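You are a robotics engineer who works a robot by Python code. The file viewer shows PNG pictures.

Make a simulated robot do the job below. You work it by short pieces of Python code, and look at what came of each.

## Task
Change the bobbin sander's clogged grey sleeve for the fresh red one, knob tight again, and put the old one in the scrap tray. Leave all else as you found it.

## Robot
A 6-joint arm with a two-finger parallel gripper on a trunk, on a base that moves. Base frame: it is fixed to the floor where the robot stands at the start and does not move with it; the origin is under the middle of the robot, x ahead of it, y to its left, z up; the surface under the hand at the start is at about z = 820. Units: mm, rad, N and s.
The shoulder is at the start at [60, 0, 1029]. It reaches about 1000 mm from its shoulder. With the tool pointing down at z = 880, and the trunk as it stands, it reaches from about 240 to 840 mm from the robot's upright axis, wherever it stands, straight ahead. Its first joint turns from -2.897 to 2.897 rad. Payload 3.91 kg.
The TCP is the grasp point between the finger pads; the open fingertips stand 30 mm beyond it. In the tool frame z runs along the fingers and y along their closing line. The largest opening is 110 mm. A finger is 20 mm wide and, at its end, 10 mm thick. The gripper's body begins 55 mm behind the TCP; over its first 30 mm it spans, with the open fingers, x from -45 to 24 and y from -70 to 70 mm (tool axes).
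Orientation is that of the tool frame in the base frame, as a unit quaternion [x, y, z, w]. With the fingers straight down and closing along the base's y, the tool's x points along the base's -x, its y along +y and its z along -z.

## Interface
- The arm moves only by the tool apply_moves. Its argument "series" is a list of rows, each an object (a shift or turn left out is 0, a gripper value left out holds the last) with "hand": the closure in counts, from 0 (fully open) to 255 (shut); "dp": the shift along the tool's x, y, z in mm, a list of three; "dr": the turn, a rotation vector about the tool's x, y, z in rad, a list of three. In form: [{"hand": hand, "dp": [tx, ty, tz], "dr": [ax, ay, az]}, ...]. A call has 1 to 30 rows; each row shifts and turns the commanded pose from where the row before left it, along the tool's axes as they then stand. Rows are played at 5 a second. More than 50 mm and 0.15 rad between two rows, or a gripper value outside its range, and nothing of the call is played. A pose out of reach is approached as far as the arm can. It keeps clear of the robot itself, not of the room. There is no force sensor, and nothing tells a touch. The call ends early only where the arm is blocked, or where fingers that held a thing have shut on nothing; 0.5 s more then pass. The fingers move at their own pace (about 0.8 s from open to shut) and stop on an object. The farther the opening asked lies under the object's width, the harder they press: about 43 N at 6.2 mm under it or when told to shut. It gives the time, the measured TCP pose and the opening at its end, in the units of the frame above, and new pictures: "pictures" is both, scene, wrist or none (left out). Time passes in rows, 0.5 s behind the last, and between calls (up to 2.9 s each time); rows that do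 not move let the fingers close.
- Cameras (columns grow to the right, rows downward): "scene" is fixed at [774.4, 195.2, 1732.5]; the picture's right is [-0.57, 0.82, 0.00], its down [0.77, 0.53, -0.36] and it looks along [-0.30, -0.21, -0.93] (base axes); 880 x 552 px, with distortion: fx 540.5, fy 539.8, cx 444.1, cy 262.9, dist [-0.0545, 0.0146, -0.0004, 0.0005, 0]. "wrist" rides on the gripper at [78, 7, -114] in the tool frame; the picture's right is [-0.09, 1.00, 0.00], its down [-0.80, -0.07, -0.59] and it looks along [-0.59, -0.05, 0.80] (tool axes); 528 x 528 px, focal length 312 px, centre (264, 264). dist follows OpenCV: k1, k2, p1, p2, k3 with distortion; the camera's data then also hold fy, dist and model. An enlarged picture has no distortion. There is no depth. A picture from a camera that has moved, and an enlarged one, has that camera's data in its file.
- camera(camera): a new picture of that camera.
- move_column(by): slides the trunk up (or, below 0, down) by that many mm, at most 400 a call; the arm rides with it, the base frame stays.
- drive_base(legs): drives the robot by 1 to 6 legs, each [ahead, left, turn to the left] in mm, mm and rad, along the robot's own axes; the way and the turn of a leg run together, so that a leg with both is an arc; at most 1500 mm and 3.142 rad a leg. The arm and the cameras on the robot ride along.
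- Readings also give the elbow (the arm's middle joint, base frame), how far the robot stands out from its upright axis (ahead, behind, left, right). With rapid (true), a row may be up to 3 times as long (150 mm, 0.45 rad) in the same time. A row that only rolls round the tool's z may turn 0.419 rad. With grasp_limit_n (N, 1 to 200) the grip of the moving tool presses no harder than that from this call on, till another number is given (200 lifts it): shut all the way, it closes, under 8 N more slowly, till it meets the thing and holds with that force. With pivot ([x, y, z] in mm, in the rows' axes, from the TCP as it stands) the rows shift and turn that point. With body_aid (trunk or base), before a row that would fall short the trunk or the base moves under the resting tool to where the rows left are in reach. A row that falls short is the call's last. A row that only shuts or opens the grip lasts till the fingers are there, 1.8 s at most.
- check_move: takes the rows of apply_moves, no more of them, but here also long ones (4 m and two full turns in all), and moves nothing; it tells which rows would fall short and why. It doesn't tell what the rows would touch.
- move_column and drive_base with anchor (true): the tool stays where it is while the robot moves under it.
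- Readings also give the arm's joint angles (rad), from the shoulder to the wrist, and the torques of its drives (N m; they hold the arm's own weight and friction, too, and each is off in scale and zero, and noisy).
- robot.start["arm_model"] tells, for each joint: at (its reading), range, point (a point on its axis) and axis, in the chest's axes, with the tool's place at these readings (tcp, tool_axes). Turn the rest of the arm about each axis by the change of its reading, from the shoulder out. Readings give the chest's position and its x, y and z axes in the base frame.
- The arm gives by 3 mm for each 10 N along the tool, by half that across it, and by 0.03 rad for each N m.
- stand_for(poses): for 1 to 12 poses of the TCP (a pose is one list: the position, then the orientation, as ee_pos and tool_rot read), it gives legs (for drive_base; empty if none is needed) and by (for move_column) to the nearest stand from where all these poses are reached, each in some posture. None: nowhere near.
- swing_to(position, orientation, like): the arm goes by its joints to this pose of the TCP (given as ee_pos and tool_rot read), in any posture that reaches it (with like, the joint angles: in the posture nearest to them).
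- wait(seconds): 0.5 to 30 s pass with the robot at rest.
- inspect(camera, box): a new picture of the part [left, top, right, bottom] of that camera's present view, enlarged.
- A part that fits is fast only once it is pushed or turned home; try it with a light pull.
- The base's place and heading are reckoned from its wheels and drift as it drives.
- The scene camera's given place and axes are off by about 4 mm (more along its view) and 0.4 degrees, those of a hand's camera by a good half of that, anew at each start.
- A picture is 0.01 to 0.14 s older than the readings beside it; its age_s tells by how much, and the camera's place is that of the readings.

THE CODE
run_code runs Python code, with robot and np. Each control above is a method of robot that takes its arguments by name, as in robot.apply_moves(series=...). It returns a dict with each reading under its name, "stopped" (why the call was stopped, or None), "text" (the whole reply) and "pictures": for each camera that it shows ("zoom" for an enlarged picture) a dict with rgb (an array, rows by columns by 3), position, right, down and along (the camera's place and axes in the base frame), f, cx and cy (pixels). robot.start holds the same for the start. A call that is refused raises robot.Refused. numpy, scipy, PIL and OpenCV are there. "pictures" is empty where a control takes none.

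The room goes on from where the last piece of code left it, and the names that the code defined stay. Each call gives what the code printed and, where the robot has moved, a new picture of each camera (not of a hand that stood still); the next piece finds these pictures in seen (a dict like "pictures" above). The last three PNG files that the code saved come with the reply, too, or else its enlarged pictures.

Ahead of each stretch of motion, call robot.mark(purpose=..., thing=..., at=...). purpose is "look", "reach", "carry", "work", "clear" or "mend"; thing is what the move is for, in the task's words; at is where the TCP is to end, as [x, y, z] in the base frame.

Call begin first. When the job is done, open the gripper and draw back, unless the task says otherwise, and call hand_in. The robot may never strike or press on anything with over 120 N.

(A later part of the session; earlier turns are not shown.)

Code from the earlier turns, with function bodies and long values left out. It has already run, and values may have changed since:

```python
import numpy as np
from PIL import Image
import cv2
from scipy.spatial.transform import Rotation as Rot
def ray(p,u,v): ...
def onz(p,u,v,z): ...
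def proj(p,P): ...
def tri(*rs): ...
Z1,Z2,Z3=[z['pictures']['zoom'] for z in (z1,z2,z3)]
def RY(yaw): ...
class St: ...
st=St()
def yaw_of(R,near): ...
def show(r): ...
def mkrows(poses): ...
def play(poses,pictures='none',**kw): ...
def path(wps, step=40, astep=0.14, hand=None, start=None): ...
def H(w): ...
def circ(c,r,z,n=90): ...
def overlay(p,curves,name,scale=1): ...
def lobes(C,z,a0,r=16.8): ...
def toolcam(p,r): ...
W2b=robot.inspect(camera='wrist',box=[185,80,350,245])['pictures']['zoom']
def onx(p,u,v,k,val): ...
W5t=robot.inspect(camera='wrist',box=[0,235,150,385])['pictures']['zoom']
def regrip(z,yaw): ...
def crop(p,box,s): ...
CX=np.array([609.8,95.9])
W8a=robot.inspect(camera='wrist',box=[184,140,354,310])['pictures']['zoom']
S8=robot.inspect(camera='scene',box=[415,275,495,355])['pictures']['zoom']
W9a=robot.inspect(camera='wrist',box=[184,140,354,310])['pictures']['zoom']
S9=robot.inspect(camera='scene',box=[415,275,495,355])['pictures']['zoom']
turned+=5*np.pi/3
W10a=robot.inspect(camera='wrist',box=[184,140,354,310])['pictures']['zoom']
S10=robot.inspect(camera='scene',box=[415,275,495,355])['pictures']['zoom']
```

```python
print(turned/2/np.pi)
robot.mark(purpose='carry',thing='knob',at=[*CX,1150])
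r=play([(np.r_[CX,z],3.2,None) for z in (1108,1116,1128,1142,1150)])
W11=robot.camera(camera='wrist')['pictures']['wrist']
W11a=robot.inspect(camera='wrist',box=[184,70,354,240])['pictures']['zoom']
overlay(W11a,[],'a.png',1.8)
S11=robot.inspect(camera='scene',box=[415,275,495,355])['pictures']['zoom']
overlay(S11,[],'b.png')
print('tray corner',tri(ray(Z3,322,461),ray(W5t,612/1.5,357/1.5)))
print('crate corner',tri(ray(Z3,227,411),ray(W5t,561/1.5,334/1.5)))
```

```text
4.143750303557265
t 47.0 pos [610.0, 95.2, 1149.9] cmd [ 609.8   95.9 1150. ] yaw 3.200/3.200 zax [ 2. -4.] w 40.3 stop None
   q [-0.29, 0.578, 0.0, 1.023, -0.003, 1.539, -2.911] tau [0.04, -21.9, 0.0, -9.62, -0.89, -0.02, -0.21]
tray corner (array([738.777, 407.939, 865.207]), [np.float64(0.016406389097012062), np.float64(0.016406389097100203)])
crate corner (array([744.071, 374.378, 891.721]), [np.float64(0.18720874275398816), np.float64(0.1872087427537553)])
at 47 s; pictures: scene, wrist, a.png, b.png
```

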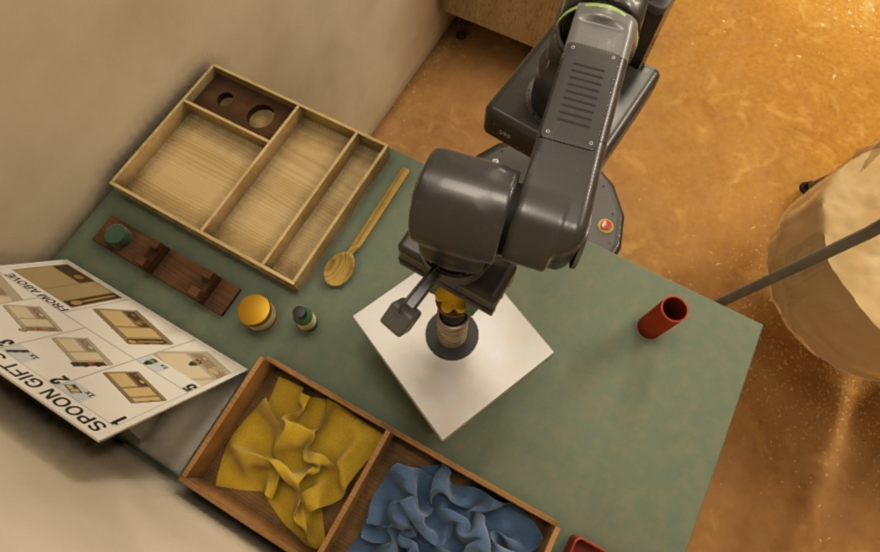

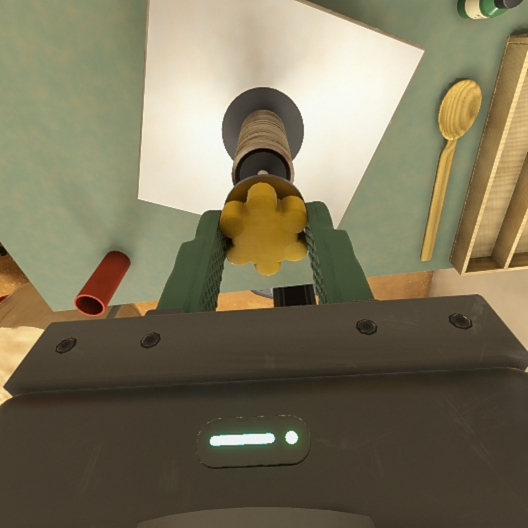

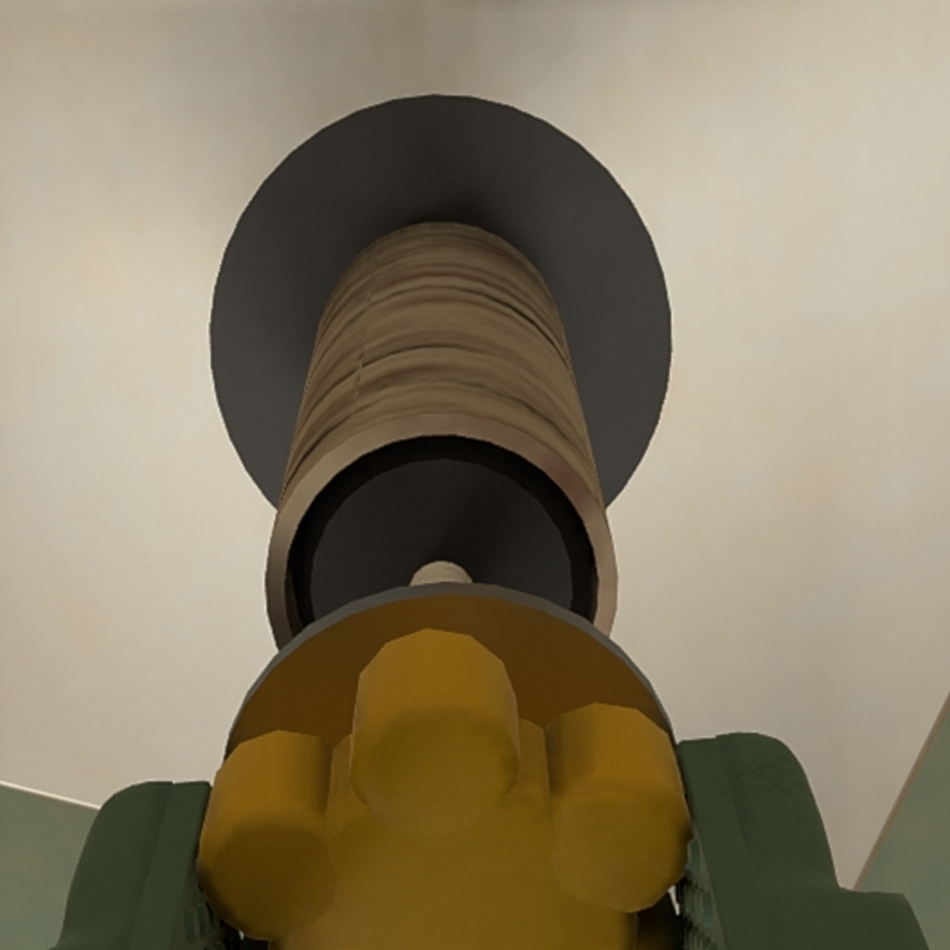

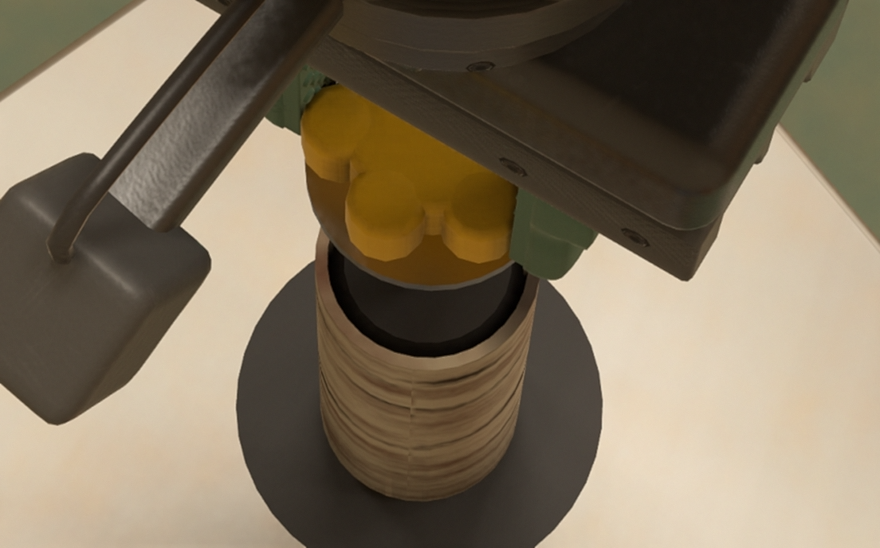

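```python
W11b=robot.inspect(camera='wrist',box=[223,125,303,205])['pictures']['zoom']
im=(255*(W11b['rgb']/255.)**0.55).astype(np.uint8);Image.fromarray(cv2.resize(im,None,fx=1.8,fy=1.8,interpolation=cv2.INTER_CUBIC)).save('a.png')
W11c=robot.inspect(camera='wrist',box=[60,240,150,330])['pictures']['zoom']
overlay(W11c,[],'b.png',1.5)
for c in [(612,357),(620,435),(0,255),(10,572),(160,598)]: print('rim',onz(W5t,c[0]/1.5,c[1]/1.5,865))
print('floor',onz(W5t,90/1.5,482/1.5,823),onz(W5t,12/1.5,270/1.5,823))
for c in [(322,461),(490,547),(282,547)]: print('rim S',onz(Z3,*c,865))
for c in [(561,334),(0,245)]: print('crate',onz(W5t,c[0]/1.5,c[1]/1.5,891))
```

```text
rim [738.852 408.162 865.   ]
rim [734.357 440.601 865.   ]
rim [899.977 424.955 865.   ]
rim [915.45  572.257 865.   ]
rim [870.879 570.189 865.   ]
floor [916.708 576.828 823.   ] [929.143 479.313 823.   ]
rim S [738.753 407.996 865.   ]
rim S [730.966 456.177 865.   ]
rim S [763.358 409.373 865.   ]
crate [744.476 375.077 891.   ]
crate [879.814 391.038 891.   ]
at 47 s; pictures: a.png, b.png
```

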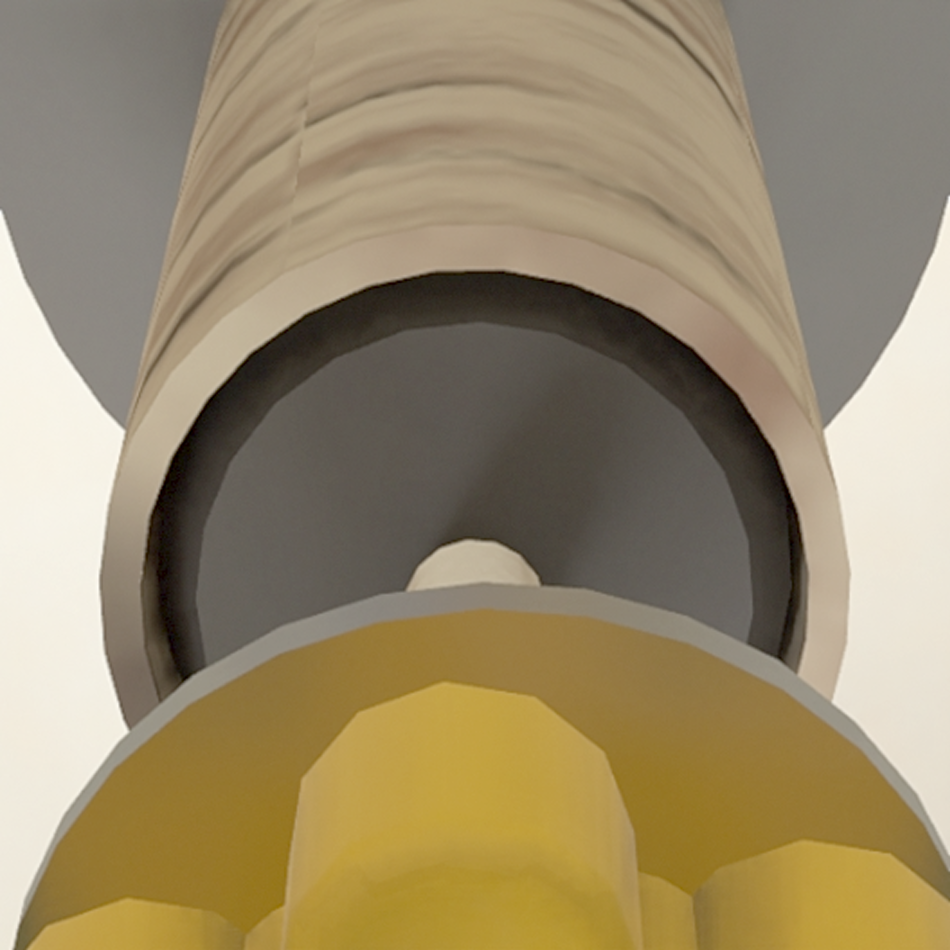

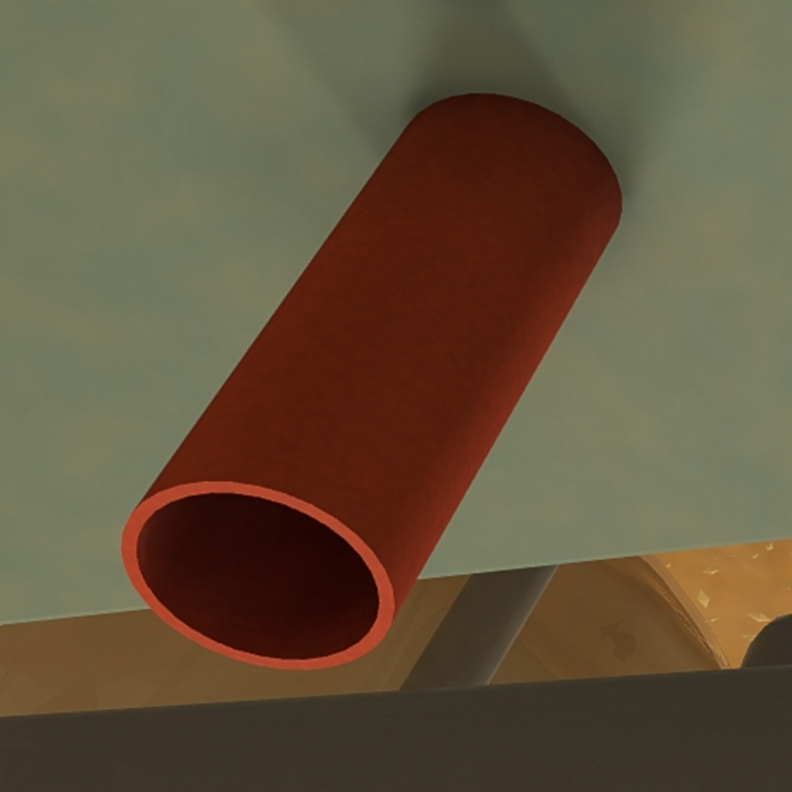

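```python
from scipy.optimize import least_squares
def fitcirc(obs,x0,fix={}):
    names=['x','y','z','r'];free=[i for i,n in enumerate(names) if n not in fix]
    def full(v):
        x=np.array(x0,float)
        for n,val in fix.items(): x[names.index(n)]=val
        x[free]=v;return x
    def res(v):
        x=full(v);return np.array([np.linalg.norm(onz(p,u/s,w/s,x[2])[:2]-x[:2])-x[3] for p,s,pts in obs for u,w in pts])
    o=least_squares(res,np.array(x0,float)[free]);return full(o.x),round(float(np.std(o.fun)),2)
def contour(p,mask):
    cs,_=cv2.findContours(mask.astype(np.uint8),cv2.RETR_LIST,cv2.CHAIN_APPROX_NONE)
    return sorted([c[:,0].astype(float) for c in cs],key=lambda c:-cv2.contourArea(c.astype(np.float32)))
def rimmask(p,t): 
    a=p['rgb'].astype(int);return (a[...,0]>t)&(a[...,0]>1.8*a[...,1])&(a[...,2]>25)
cz=contour(Z2,rimmask(Z2,135));cw=contour(W11c,rimmask(W11c,135))
print([len(c) for c in cz[:3]],[len(c) for c in cw[:3]])
for k in (0,1): print('red top',fitcirc([(Z2,1,cz[k][::6]+.5),(W11c,1,cw[k][::6]+.5)],[376,356,930,21]))
print('red base',fitcirc([(Z2,1,[(268,335),(275,368),(295,398),(325,414),(355,419),(380,413)]),(W11c,1.5,[(425,110),(450,97),(480,93),(530,101),(580,129),(612,168),(622,203)])],[376,356,820,21]))
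print('old top inner',fitcirc([(W11b,1.8,[(470,271),(340,296),(240,357),(175,450),(143,560),(600,292),(700,355),(775,450),(806,570)]),(S11,1,[(430,356),(380,343),(345,310),(329,265),(480,342),(512,310),(524,270)])],[609,95,1060,19]))
print('old top outer',fitcirc([(W11b,1.8,[(470,224),(101,580),(110,690),(850,580),(838,690),(130,440),(820,430)]),(S11,1,[(430,369),(316,262),(536,285)])],[609,95,1060,21]))
print('disc',fitcirc([(W11a,1.8,[(440,95),(330,122),(245,205),(210,330),(235,445),(560,128),(640,210),(672,330),(645,455)]),(S11,1,[(237,405),(262,315),(265,500),(603,410),(575,320),(578,497)]),(W2b,1,[(256,28),(116,175),(397,175),(160,70),(352,68),(150,270),(362,270)])],[609,95,945,40]))
print('old base',fitcirc([(W11a,1.8,[(440,222),(375,240),(335,285),(510,243),(548,287)]),(S11,1,[(420,500),(360,480),(330,445),(480,480),(510,445)]),(W2b,1,[(256,106),(210,122),(300,121)])],[609,95,945,21],{'r':21.5}))
am=robot.start['arm_model'];chest=np.array([0.5,0,1028.5])
def fk(q):
    p=np.array(am['tcp']);M=np.array(am['tool_axes']).T
    for i in range(6,-1,-1):
        ax=np.array(am['axis'][i])
        if not ax.any(): continue
        Rr=Rot.from_rotvec(ax/np.linalg.norm(ax)*(q[i]-am['at'][i])).as_matrix();o=np.array(am['point'][i])
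        p=o+Rr@(p-o);M=Rr@M
    return p+chest,Rot.from_matrix(M)
def ik(P,R,q0):
    f=lambda q:np.r_[fk(q)[0]-P,300*(fk(q)[1]*R.inv()).as_rotvec(),q[2]]
    o=least_squares(f,q0);return o.x,round(float(np.abs(o.fun).max()),2)
def RT(yaw,tilt): return RY(yaw)*Rot.from_rotvec([0,tilt,0])
print(fk(r['joint angles'])[0],RT(3.14,0.7).as_matrix()[:,2])
q=np.array(r['joint angles'])
for P,y,t in [([702.5,148.5,982],3.2,0),([605,96,1045],3.14,0.65),([605,96,1190],3.14,0.65),([690,300,1150],3.3,0.65),([790,483,1000],3.5,0.65),([790,483,920],3.5,0.65),([815,487,920],3.5,0.65)]:
    q,e=ik(np.array(P),RT(y,t),q);print(P,q,e)
```

```text
[462, 415] [437, 391]
red top (array([376.186, 355.285, 931.695,  21.302]), 0.28)
red top (array([376.132, 355.318, 931.664,  19.205]), 0.25)
red base (array([376.1  , 355.525, 819.692,  21.739]), 0.41)
old top inner (array([ 608.516,   94.378, 1056.27 ,   18.859]), 0.45)
old top outer (array([ 608.604,   94.392, 1057.238,   21.458]), 0.32)
disc (array([609.729,  94.625, 946.712,  39.596]), 0.48)
old base (array([609.384,  94.674, 948.657,  21.5  ]), 0.32)
[ 607.275   95.546 1150.745] [ 0.644 -0.001 -0.765]
[702.5, 148.5, 982] [-0.325  0.943 -0.     0.87   0.001  1.329 -2.876] 0.0
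[605, 96, 1045] [-0.346  0.467 -0.     1.751 -0.613  0.365 -2.279] 0.0
[605, 96, 1190] [-0.366  0.303  0.     1.468 -0.314  0.779 -2.616] 0.0
[690, 300, 1150] [-0.609  0.664 -0.     1.07  -0.36   0.841 -2.528] 0.0
[790, 483, 1000] [-0.704  1.256 -0.     0.35  -0.257  0.93  -2.706] 0.0
[790, 483, 920] [-0.703  1.323  0.     0.44  -0.294  0.779 -2.651] 0.0
[815, 487, 920] [-0.687  1.423  0.     0.216 -0.252  0.894 -2.716] 0.0
at 47 s; pictures: none, as the robot has not moved
```

```python
KP=np.array([702.0,148.0])
robot.mark(purpose='carry',thing='knob',at=[*KP,982.5])
ps=path([([660,124,1145],3.2),([690,141,1120],3.2),(np.r_[KP,1075],3.2),(np.r_[KP,995],3.2)],step=35)
ps+=[(np.r_[KP,z],3.2,None) for z in (988,984.5,982.5)]
r=play(ps)
W12a=robot.inspect(camera='wrist',box=[184,140,354,310])['pictures']['zoom']
overlay(W12a,[],'a.png',1.8)
S12=robot.inspect(camera='scene',box=[415,275,495,355])['pictures']['zoom']
overlay(S12,[],'b.png')
```

```text
t 49.4 pos [703.4, 148.3, 985.0] cmd [702.  148.  982.5] yaw 3.200/3.200 zax [ 2. -2.] w 40.3 stop None
   q [-0.326, 0.934, 0.0, 0.878, -0.003, 1.328, -2.875] tau [-0.57, -26.44, -0.04, -7.76, -0.71, -0.3, -0.21]
at 49 s; pictures: scene, wrist, a.png, b.png
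```

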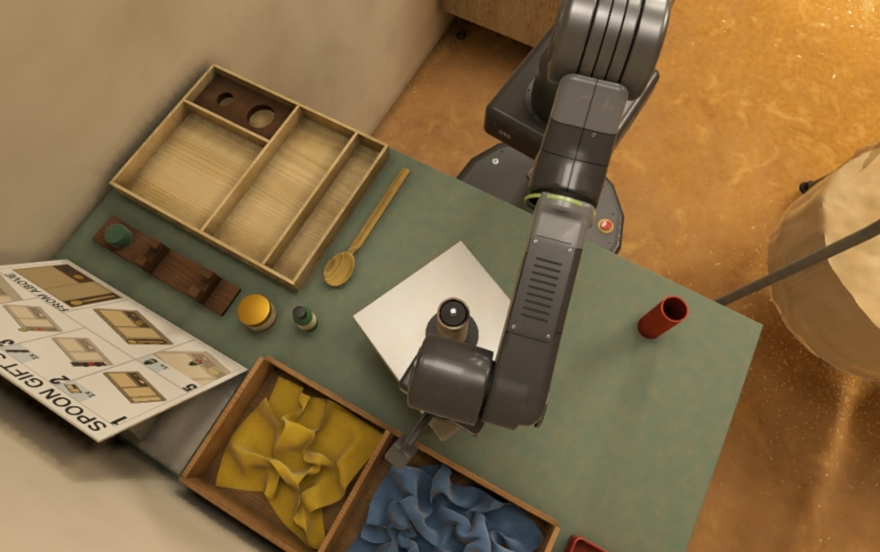

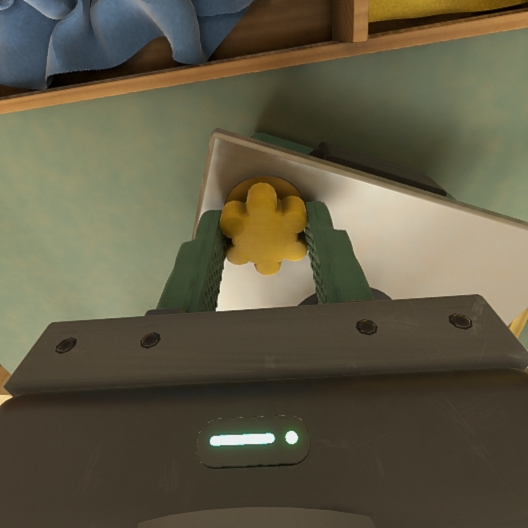

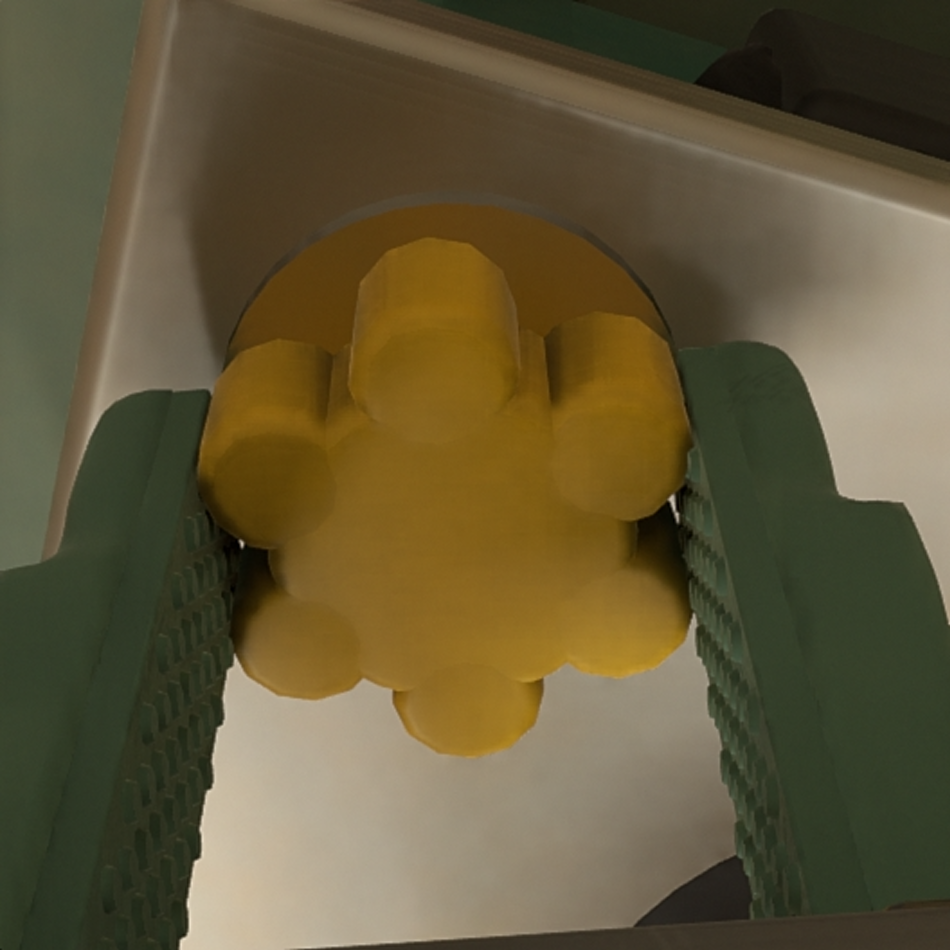

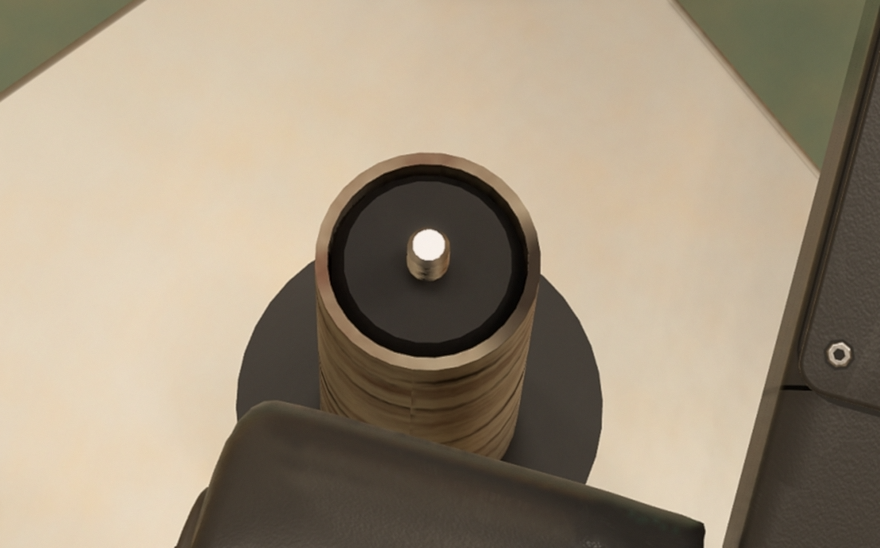

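```python
st.tilt=0.0
def show(r):
    R=Rot.from_quat(r['tool_rot'])
    print('t',r['time_s'],'pos',r['ee_pos'],'cmd',st.p,'yaw %.3f tilt %.3f'%(st.yaw,st.tilt),'roterr',np.round((R*st.R.inv()).as_rotvec()*1000),'w',r['gripper_width'],'stop',r['stopped'])
    print('   q',r['joint angles'],'tau',r['joint torques'],'chest',r['chest position'])
def mkrows(poses):
    p,R=st.p.copy(),st.R; rows=[]
    for P,yaw,tilt,h in poses:
        Rn=RT(yaw,tilt); row={'dp':R.inv().apply(np.array(P,float)-p).tolist(),'dr':(R.inv()*Rn).as_rotvec().tolist()}
        row['dr']=[0.0 if abs(a)<1e-9 else a for a in row['dr']]; row['dp']=[0.0 if abs(a)<1e-9 else a for a in row['dp']]
        if h is not None: row['hand']=int(round(h))
        rows.append(row); p,R=np.array(P,float),Rn
    return rows
def play(poses,**kw):
    r=None
    for i in range(0,len(poses),30):
        ch=poses[i:i+30]
        r=robot.apply_moves(series=mkrows(ch),**kw)
        st.p=np.array(ch[-1][0],float); st.yaw=ch[-1][1]; st.tilt=ch[-1][2]; st.R=RT(st.yaw,st.tilt); st.last=r
        show(r)
        if r['stopped']: print(r['text']); raise RuntimeError('stopped')
    return r
def path(wps,step=40,astep=0.14,hand=None,start=None):
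    s0=(st.p,st.yaw,st.tilt) if start is None else start[:3]
    pts=np.array([np.r_[np.array(P,float),y,t] for P,y,t in [s0]+list(wps)]); d=np.diff(pts,axis=0)
    cost=np.maximum(np.linalg.norm(d[:,:3],axis=1)/step,np.linalg.norm(d[:,3:],axis=1)/astep)+1e-9
    s=np.r_[0,np.cumsum(cost)]; n=max(1,int(np.ceil(s[-1])))
    w=np.ones(n+1) if n>1 else np.ones(1)
    if n>1: w[0]=w[-1]=0.5
    t=np.cumsum(w)/w.sum()*s[-1]
    out=np.stack([np.interp(t,s,pts[:,k]) for k in range(5)],1)
    return [(o[:3],o[3],o[4],hand) for o in out]
AX=np.array([609.9,95.4]);TI=0.7;YS=3.1
def tcpG(G,yaw,tilt=TI): return np.array(G,float)-14*RT(yaw,tilt).as_matrix()[:,2]
g=tcpG([*AX,1036],YS);print(g)
p1=[(np.r_[KP,983.5],3.2,0,H(66)),(np.r_[KP,984],3.2,0,H(66)),(np.r_[KP,984],3.2,0,H(66))]
p2=path([(np.r_[KP,1050],3.2,0),([690,142,1098],3.18,0.15),([655,122,1120],3.15,0.4),([612,100,1120],3.12,0.62),(g+[-2,0,55],YS,TI),(g,YS,TI)],step=35,astep=0.12,start=p1[-1])
fut=path([(g+[0,0,140],YS,TI),(tcpG([700,300,1150],3.3),3.3,TI),(tcpG([795,485,1000],3.5),3.5,TI),(tcpG([795,485,912],3.5),3.5,TI)],step=110,start=p2[-1])
print(len(p1+p2+fut),robot.check_move(series=mkrows(p1+p2+fut))['text'])
q=np.array(r['joint angles'])
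for P,y,t,h in p2+fut:
    q,e=ik(np.array(P),RT(y,t),q);print(P.round(),q,e)
```

```text
[ 600.889   95.775 1046.708]
22 every row is in reach
[ 702.  148. 1001.] [-0.324  0.925 -0.     0.85   0.001  1.367 -2.876] 0.0
[ 702.  148. 1034.] [-0.324  0.899  0.     0.804  0.001  1.439 -2.876] 0.0
[ 698.  146. 1067.] [-0.328  0.839  0.     0.823 -0.013  1.429 -2.864] 0.0
[ 690.  142. 1098.] [-0.335  0.75   0.     0.904 -0.045  1.342 -2.838] 0.0
[ 674.  133. 1108.] [-0.342  0.653  0.     1.06  -0.088  1.177 -2.801] 0.0
[ 658.  124. 1118.] [-0.35   0.563  0.     1.205 -0.144  1.018 -2.749] 0.0
[ 637.  113. 1120.] [-0.359  0.476  0.     1.374 -0.226  0.839 -2.666] 0.0
[ 615.  101. 1120.] [-0.366  0.398 -0.     1.544 -0.356  0.66  -2.533] 0.0
[ 599.   96. 1097.] [-0.368  0.378 -0.     1.726 -0.62   0.456 -2.251] 0.0
[ 600.   96. 1063.] [-0.352  0.429  0.     1.788 -0.773  0.36  -2.094] 0.0
[ 601.   96. 1047.] [-0.338  0.457 -0.     1.819 -0.886  0.312 -1.983] 0.0
[ 601.   96. 1097.] [-0.367  0.381  0.     1.719 -0.614  0.459 -2.257] 0.0
[ 606.  106. 1185.] [-0.398  0.304 -0.     1.518 -0.421  0.712 -2.477] 0.0
[ 646.  198. 1174.] [-0.514  0.456 -0.     1.352 -0.435  0.734 -2.451] 0.0
[ 687.  289. 1162.] [-0.602  0.627  0.     1.123 -0.408  0.787 -2.489] 0.0
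[ 725.  364. 1107.] [-0.651  0.82  -0.     0.945 -0.391  0.759 -2.521] 0.0
[ 763.  436. 1048.] [-0.688  1.041  0.     0.688 -0.345  0.779 -2.594] 0.0
[787. 482. 973.] [-0.708  1.238  0.     0.492 -0.322  0.768 -2.634] 0.0
[787. 482. 923.] [-0.707  1.29   0.     0.534 -0.356  0.679 -2.588] 0.0
at 49 s; pictures: scene, wrist
```

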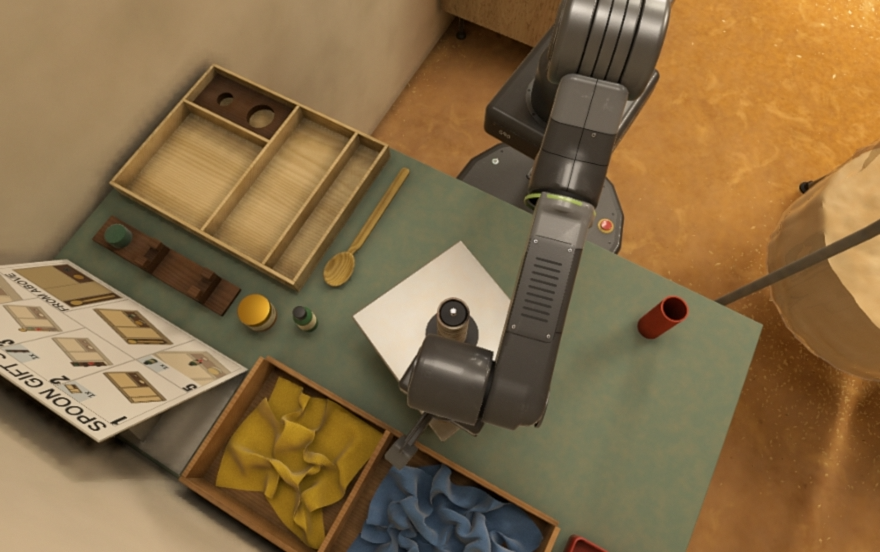

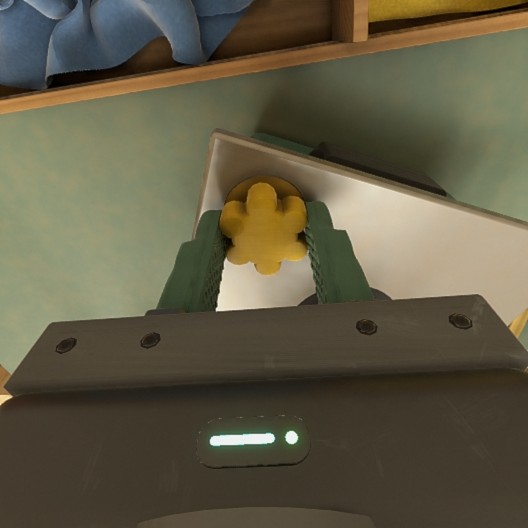

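```python
TI=0.65;YS=3.2
g=tcpG([*AX,1036],YS,TI)
p2=path([(np.r_[KP,1050],3.2,0),([690,142,1098],3.2,0.15),([655,122,1120],3.2,0.38),([612,100,1120],3.2,0.58),(g+[-2,0,55],YS,TI),(g,YS,TI)],step=35,astep=0.12,start=p1[-1])
robot.mark(purpose='clear',thing='knob',at=[*KP,984])
play(p1)
W13a=robot.inspect(camera='wrist',box=[184,140,354,310])['pictures']['zoom']
overlay(W13a,[],'c.png',1.8)
robot.mark(purpose='reach',thing='clogged grey sleeve',at=g.tolist())
r=play(p2)
W14a=robot.inspect(camera='wrist',box=[184,170,354,340])['pictures']['zoom']
overlay(W14a,[],'a.png',1.8)
S14=robot.inspect(camera='scene',box=[390,270,520,440])['pictures']['zoom']
overlay(S14,[],'b.png')
```

```text
t 50.9 pos [702.4, 146.8, 984.3] cmd [702. 148. 984.] yaw 3.200 tilt 0.000 roterr [-4. -0. -0.] w 66.4 stop None
   q [-0.326, 0.934, 0.0, 0.878, -0.003, 1.328, -2.875] tau [-0.71, -28.5, -0.05, -8.52, -0.92, -0.19, -0.19] chest [1.6, 0.3, 1028.8]
t 53.5 pos [600.2, 95.5, 1047.1] cmd [ 601.442   94.905 1047.145] yaw 3.200 tilt 0.650 roterr [-1.  5.  0.] w 66.4 stop None
   q [-0.342, 0.449, 0.0, 1.752, -0.51, 0.354, -2.431] tau [-0.6, -17.81, -0.2, -7.76, -0.72, -0.65, -0.26] chest [0.9, -0.6, 1030.1]
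at 54 s; pictures: scene, wrist, c.png, a.png, b.png
```

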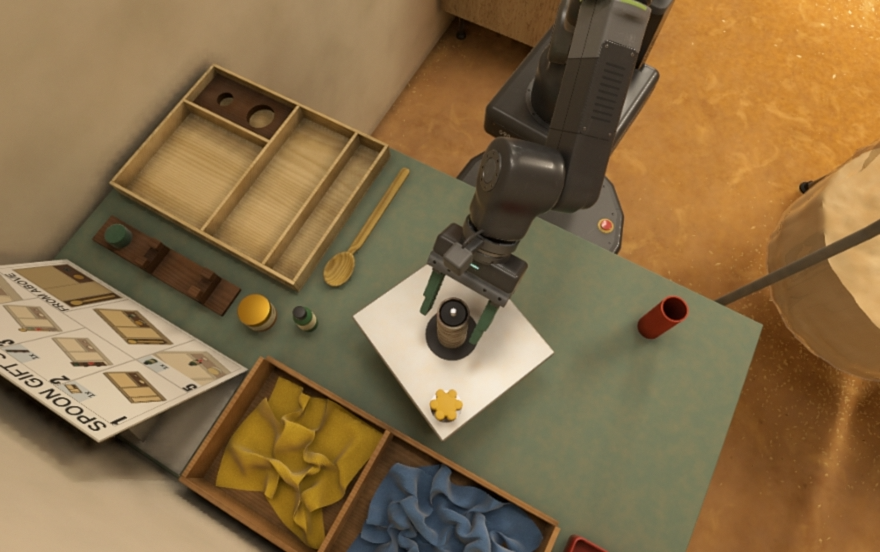

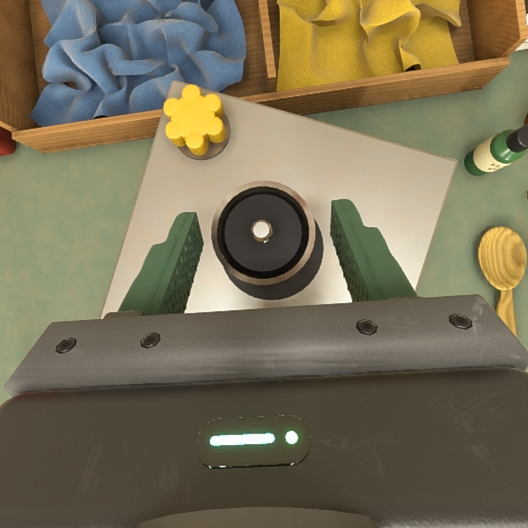

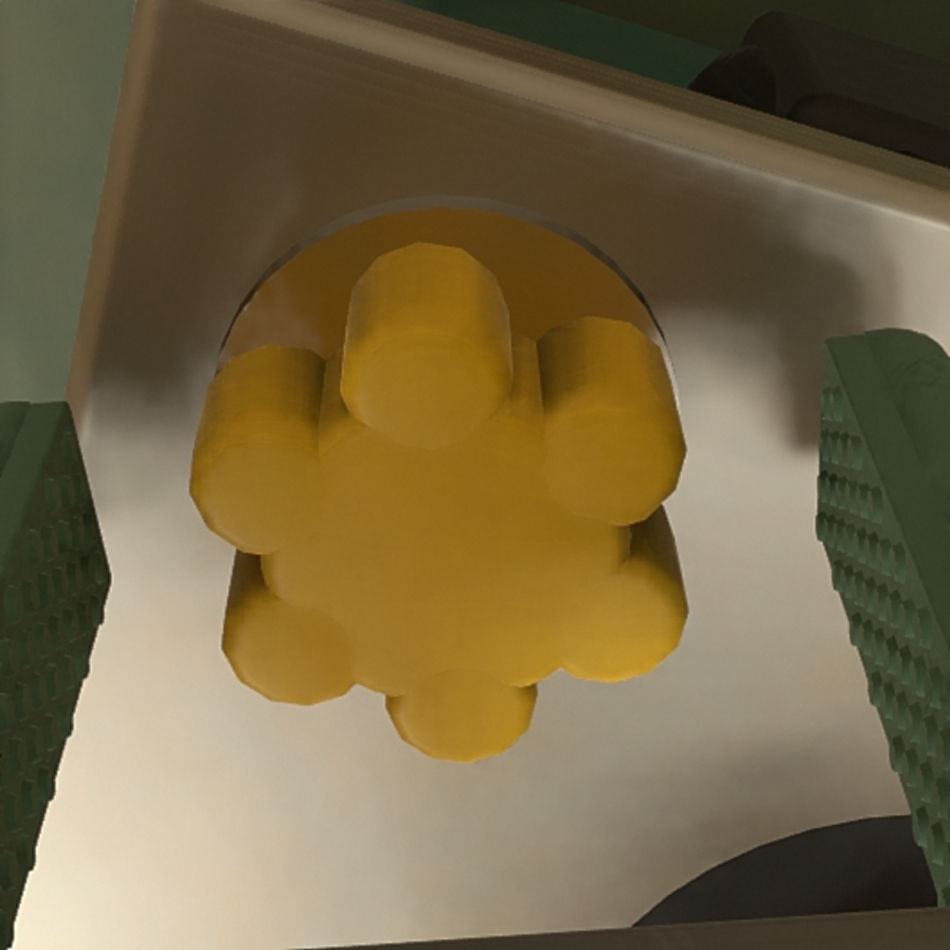

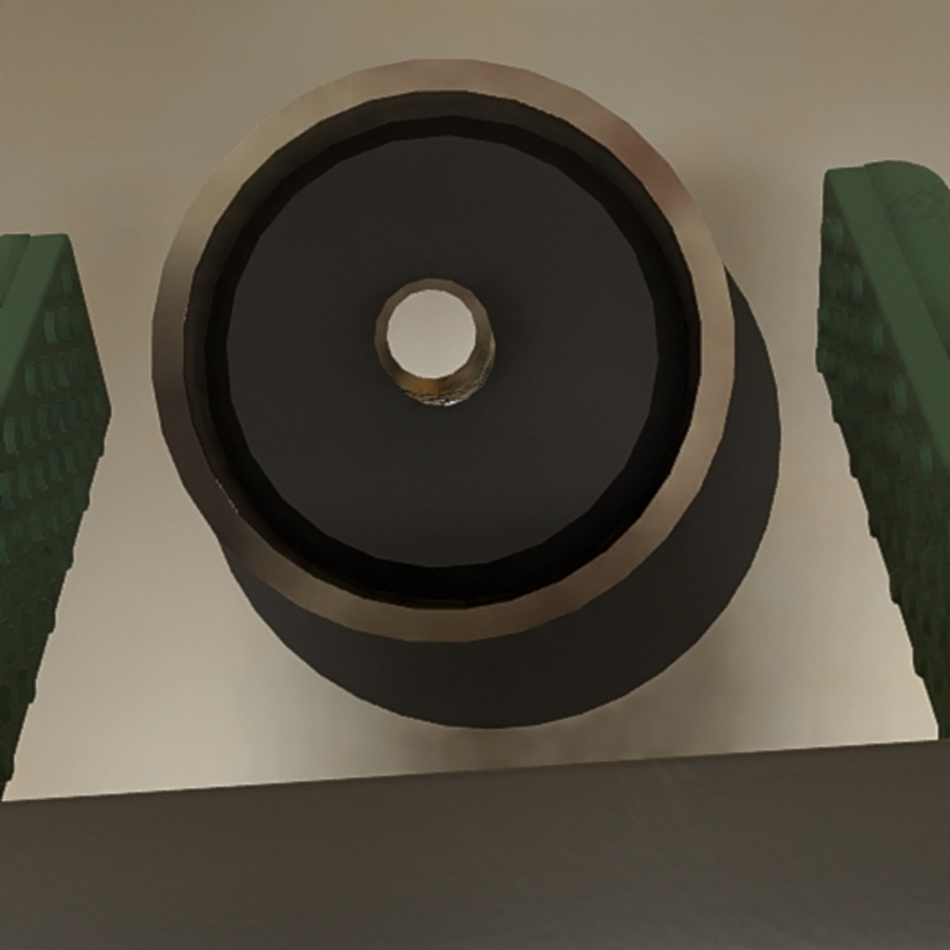

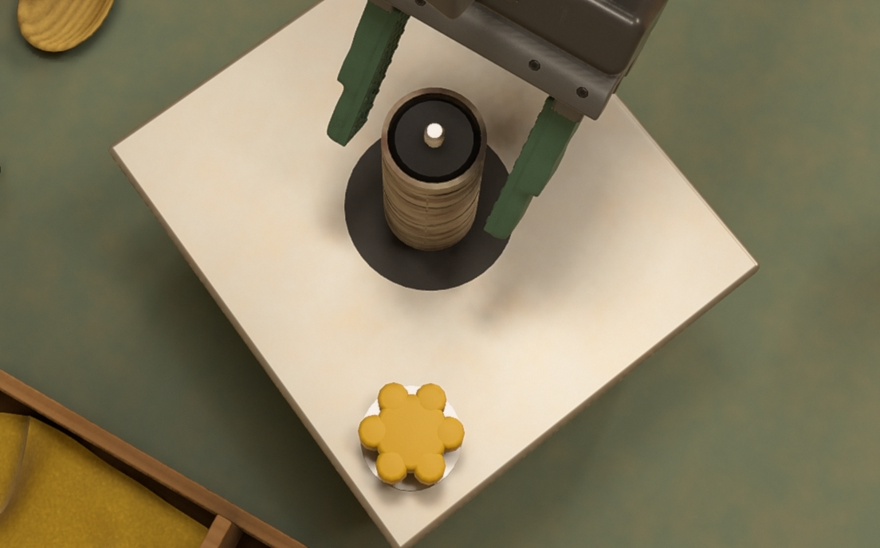

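```python
robot.mark(purpose='reach',thing='clogged grey sleeve',at=g.tolist())
r=play([(g,YS,TI,255)],grasp_limit_n=28)
W15a=robot.inspect(camera='wrist',box=[184,170,354,340])['pictures']['zoom']
robot.mark(purpose='work',thing='clogged grey sleeve',at=(g+[0,0,145]).tolist())
r=play([(g+[0,0,z],YS,TI,None) for z in (3,8,15,22)])
W16a=robot.inspect(camera='wrist',box=[184,170,354,340])['pictures']['zoom']
Image.fromarray(np.hstack([W15a['rgb'],W16a['rgb']])).save('a.png')
S16=robot.inspect(camera='scene',box=[415,275,495,355])['pictures']['zoom']
overlay(S16,[],'b.png')
```

```text
t 55.1 pos [600.2, 94.7, 1048.9] cmd [ 601.442   94.905 1047.145] yaw 3.200 tilt 0.650 roterr [-1.  0.  0.] w 41.7 stop None
   q [-0.34, 0.447, 0.0, 1.754, -0.508, 0.351, -2.433] tau [-0.61, -17.45, -0.03, -7.94, -0.71, -0.56, -0.25] chest [0.9, -0.6, 1030.1]
t 56.4 pos [600.8, 93.7, 1070.5] cmd [ 601.442   94.905 1069.145] yaw 3.200 tilt 0.650 roterr [0. 0. 3.] w 41.5 stop None
   q [-0.346, 0.412, 0.0, 1.71, -0.428, 0.421, -2.517] tau [-0.14, -16.89, -0.16, -7.72, -0.96, -0.78, -0.15] chest [0.8, -0.6, 1030.1]
at 56 s; pictures: scene, wrist, a.png, b.png
```

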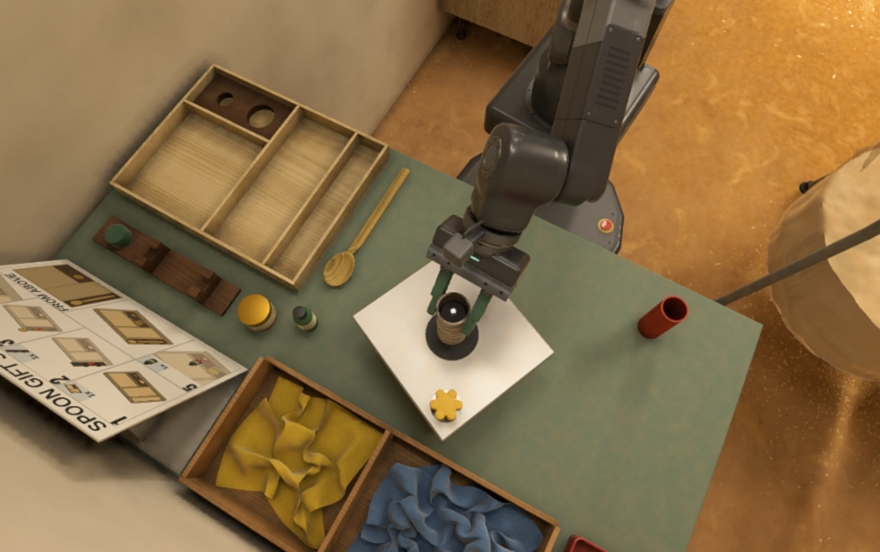

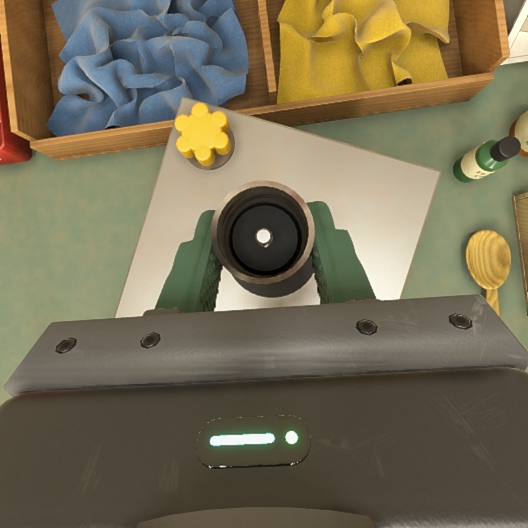

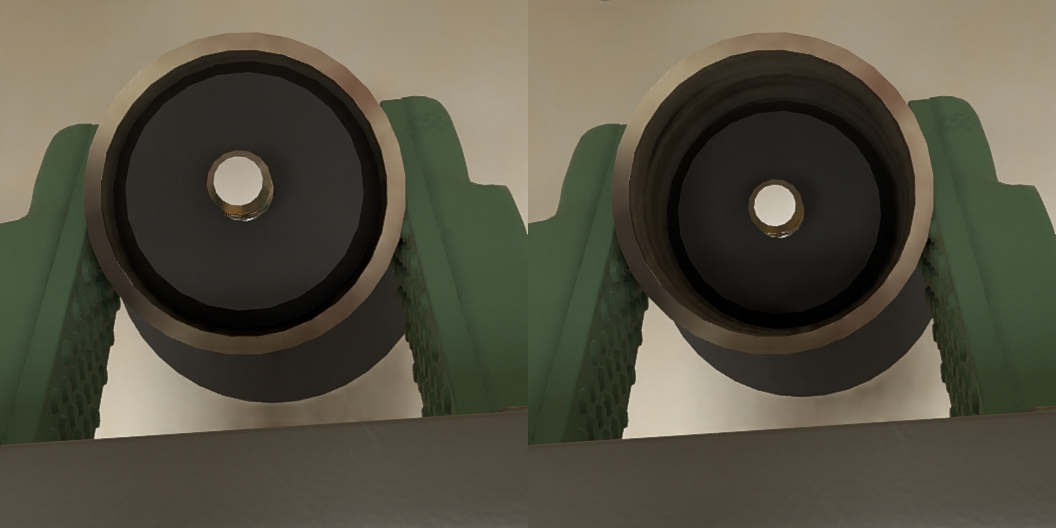

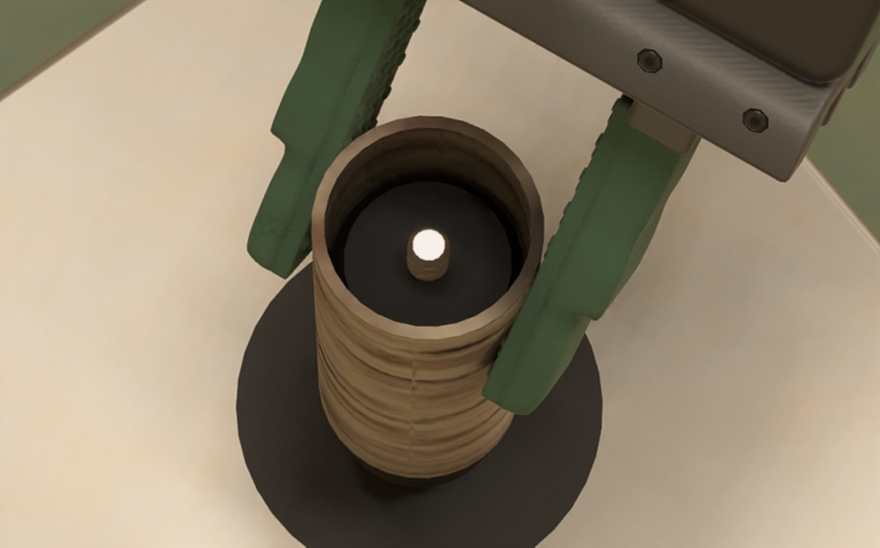

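```python
TR=np.array([795.,483.])
robot.mark(purpose='carry',thing='clogged grey sleeve',at=tcpG([*TR,913],3.5,TI).tolist())
p1=[(g+[0,0,z],YS,TI,None) for z in (32,48,66,84,102,120,140)]
p2=path([(tcpG([622,122,1184],3.22,TI),3.22,TI),(tcpG([700,300,1140],3.35,TI),3.35,TI),(tcpG([775,448,1055],3.47,TI),3.47,TI),(tcpG([*TR,1000],3.5,TI),3.5,TI)],step=42,start=p1[-1])
print(robot.check_move(series=mkrows(p1+p2))['text'])
r=play(p1+p2)
W17=robot.camera(camera='wrist')['pictures']['wrist']
overlay(W17,[circ(TR,21.5,823)],'a.png',1.8)
S17=robot.inspect(camera='scene',box=[415,275,495,355])['pictures']['zoom']
overlay(S17,[],'b.png')
```

```text
every row is in reach
t 61.5 pos [786.3, 478.1, 1012.2] cmd [ 787.066  480.028 1011.145] yaw 3.500 tilt 0.650 roterr [0. 2. 5.] w 41.5 stop None
   q [-0.702, 1.218, 0.0, 0.389, -0.257, 0.925, -2.712] tau [-0.04, -34.55, 0.12, -9.88, -1.04, -0.75, -0.24] chest [2.8, 2.6, 1029.6]
at 62 s; pictures: scene, wrist, a.png, b.png
```

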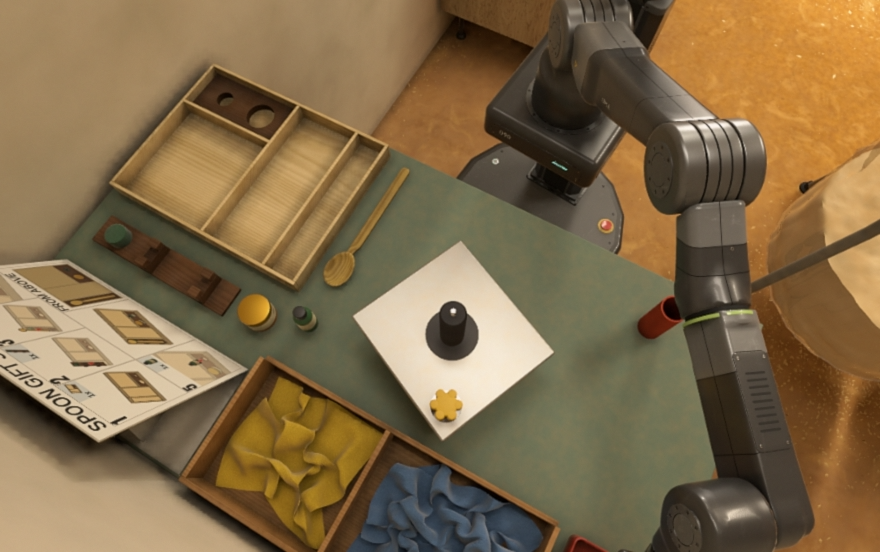

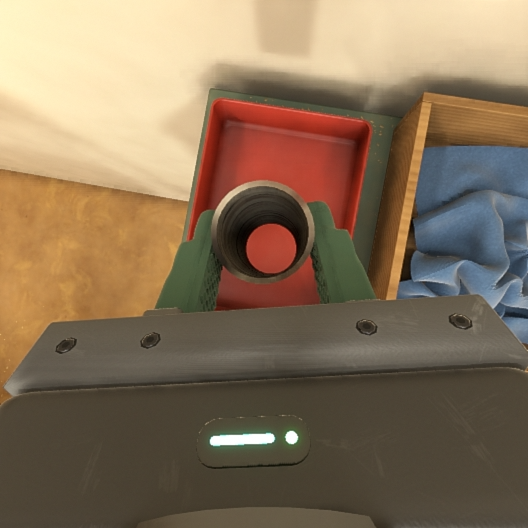

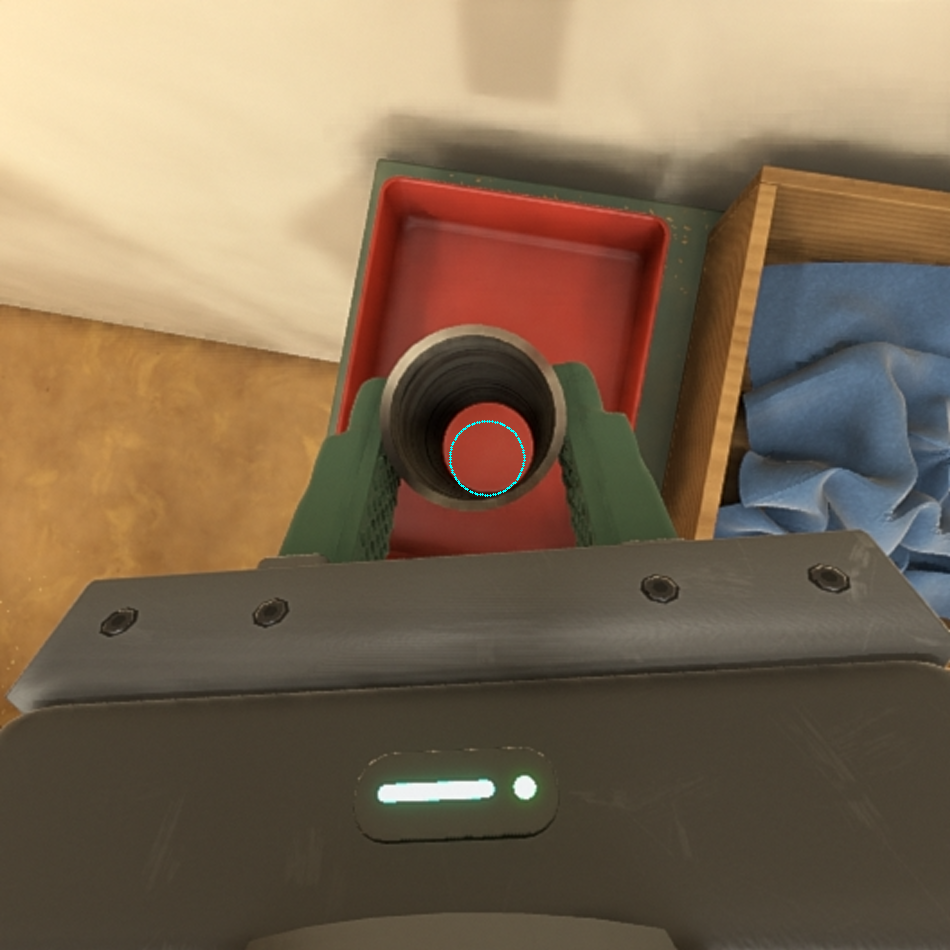

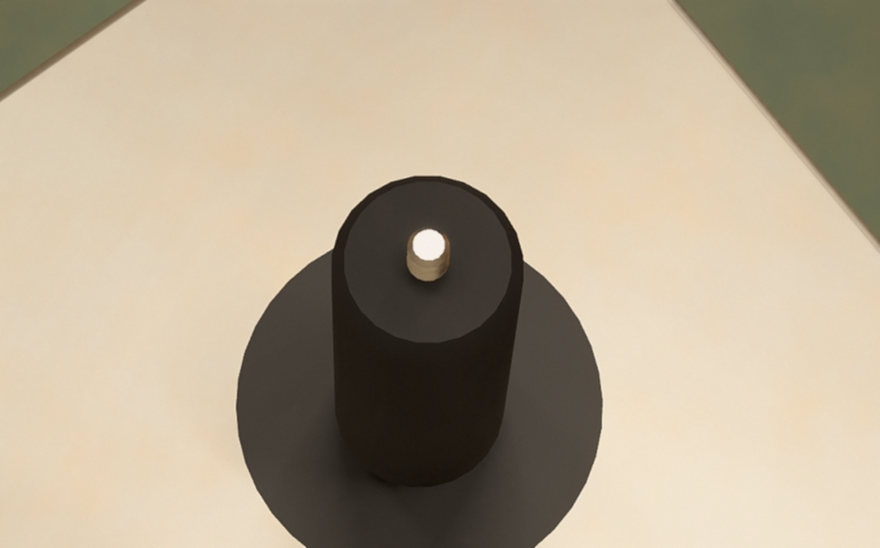

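```python
TR=np.array([803.,487.])
robot.mark(purpose='carry',thing='clogged grey sleeve',at=tcpG([*TR,911],3.5,TI).tolist())
ps=path([(tcpG([*TR,950],3.5,TI),3.5,TI),(tcpG([*TR,922],3.5,TI),3.5,TI)],step=28)
ps+=[(tcpG([*TR,z],3.5,TI),3.5,TI,None) for z in (916,913,911)]
r=play(ps)
W18a=robot.inspect(camera='wrist',box=[184,170,354,340])['pictures']['zoom']
Image.fromarray(np.hstack([W16a['rgb'],W18a['rgb']])).save('a.png')
```

```text
t 63.1 pos [796.0, 482.4, 926.5] cmd [795.066 484.028 922.145] yaw 3.500 tilt 0.650 roterr [1. 0. 3.] w 41.5 stop None
   q [-0.7, 1.321, 0.0, 0.419, -0.286, 0.796, -2.667] tau [-0.76, -30.03, -0.03, -7.45, -0.43, -0.4, -0.22] chest [2.4, 2.3, 1029.7]
at 63 s; pictures: scene, wrist, a.png
```

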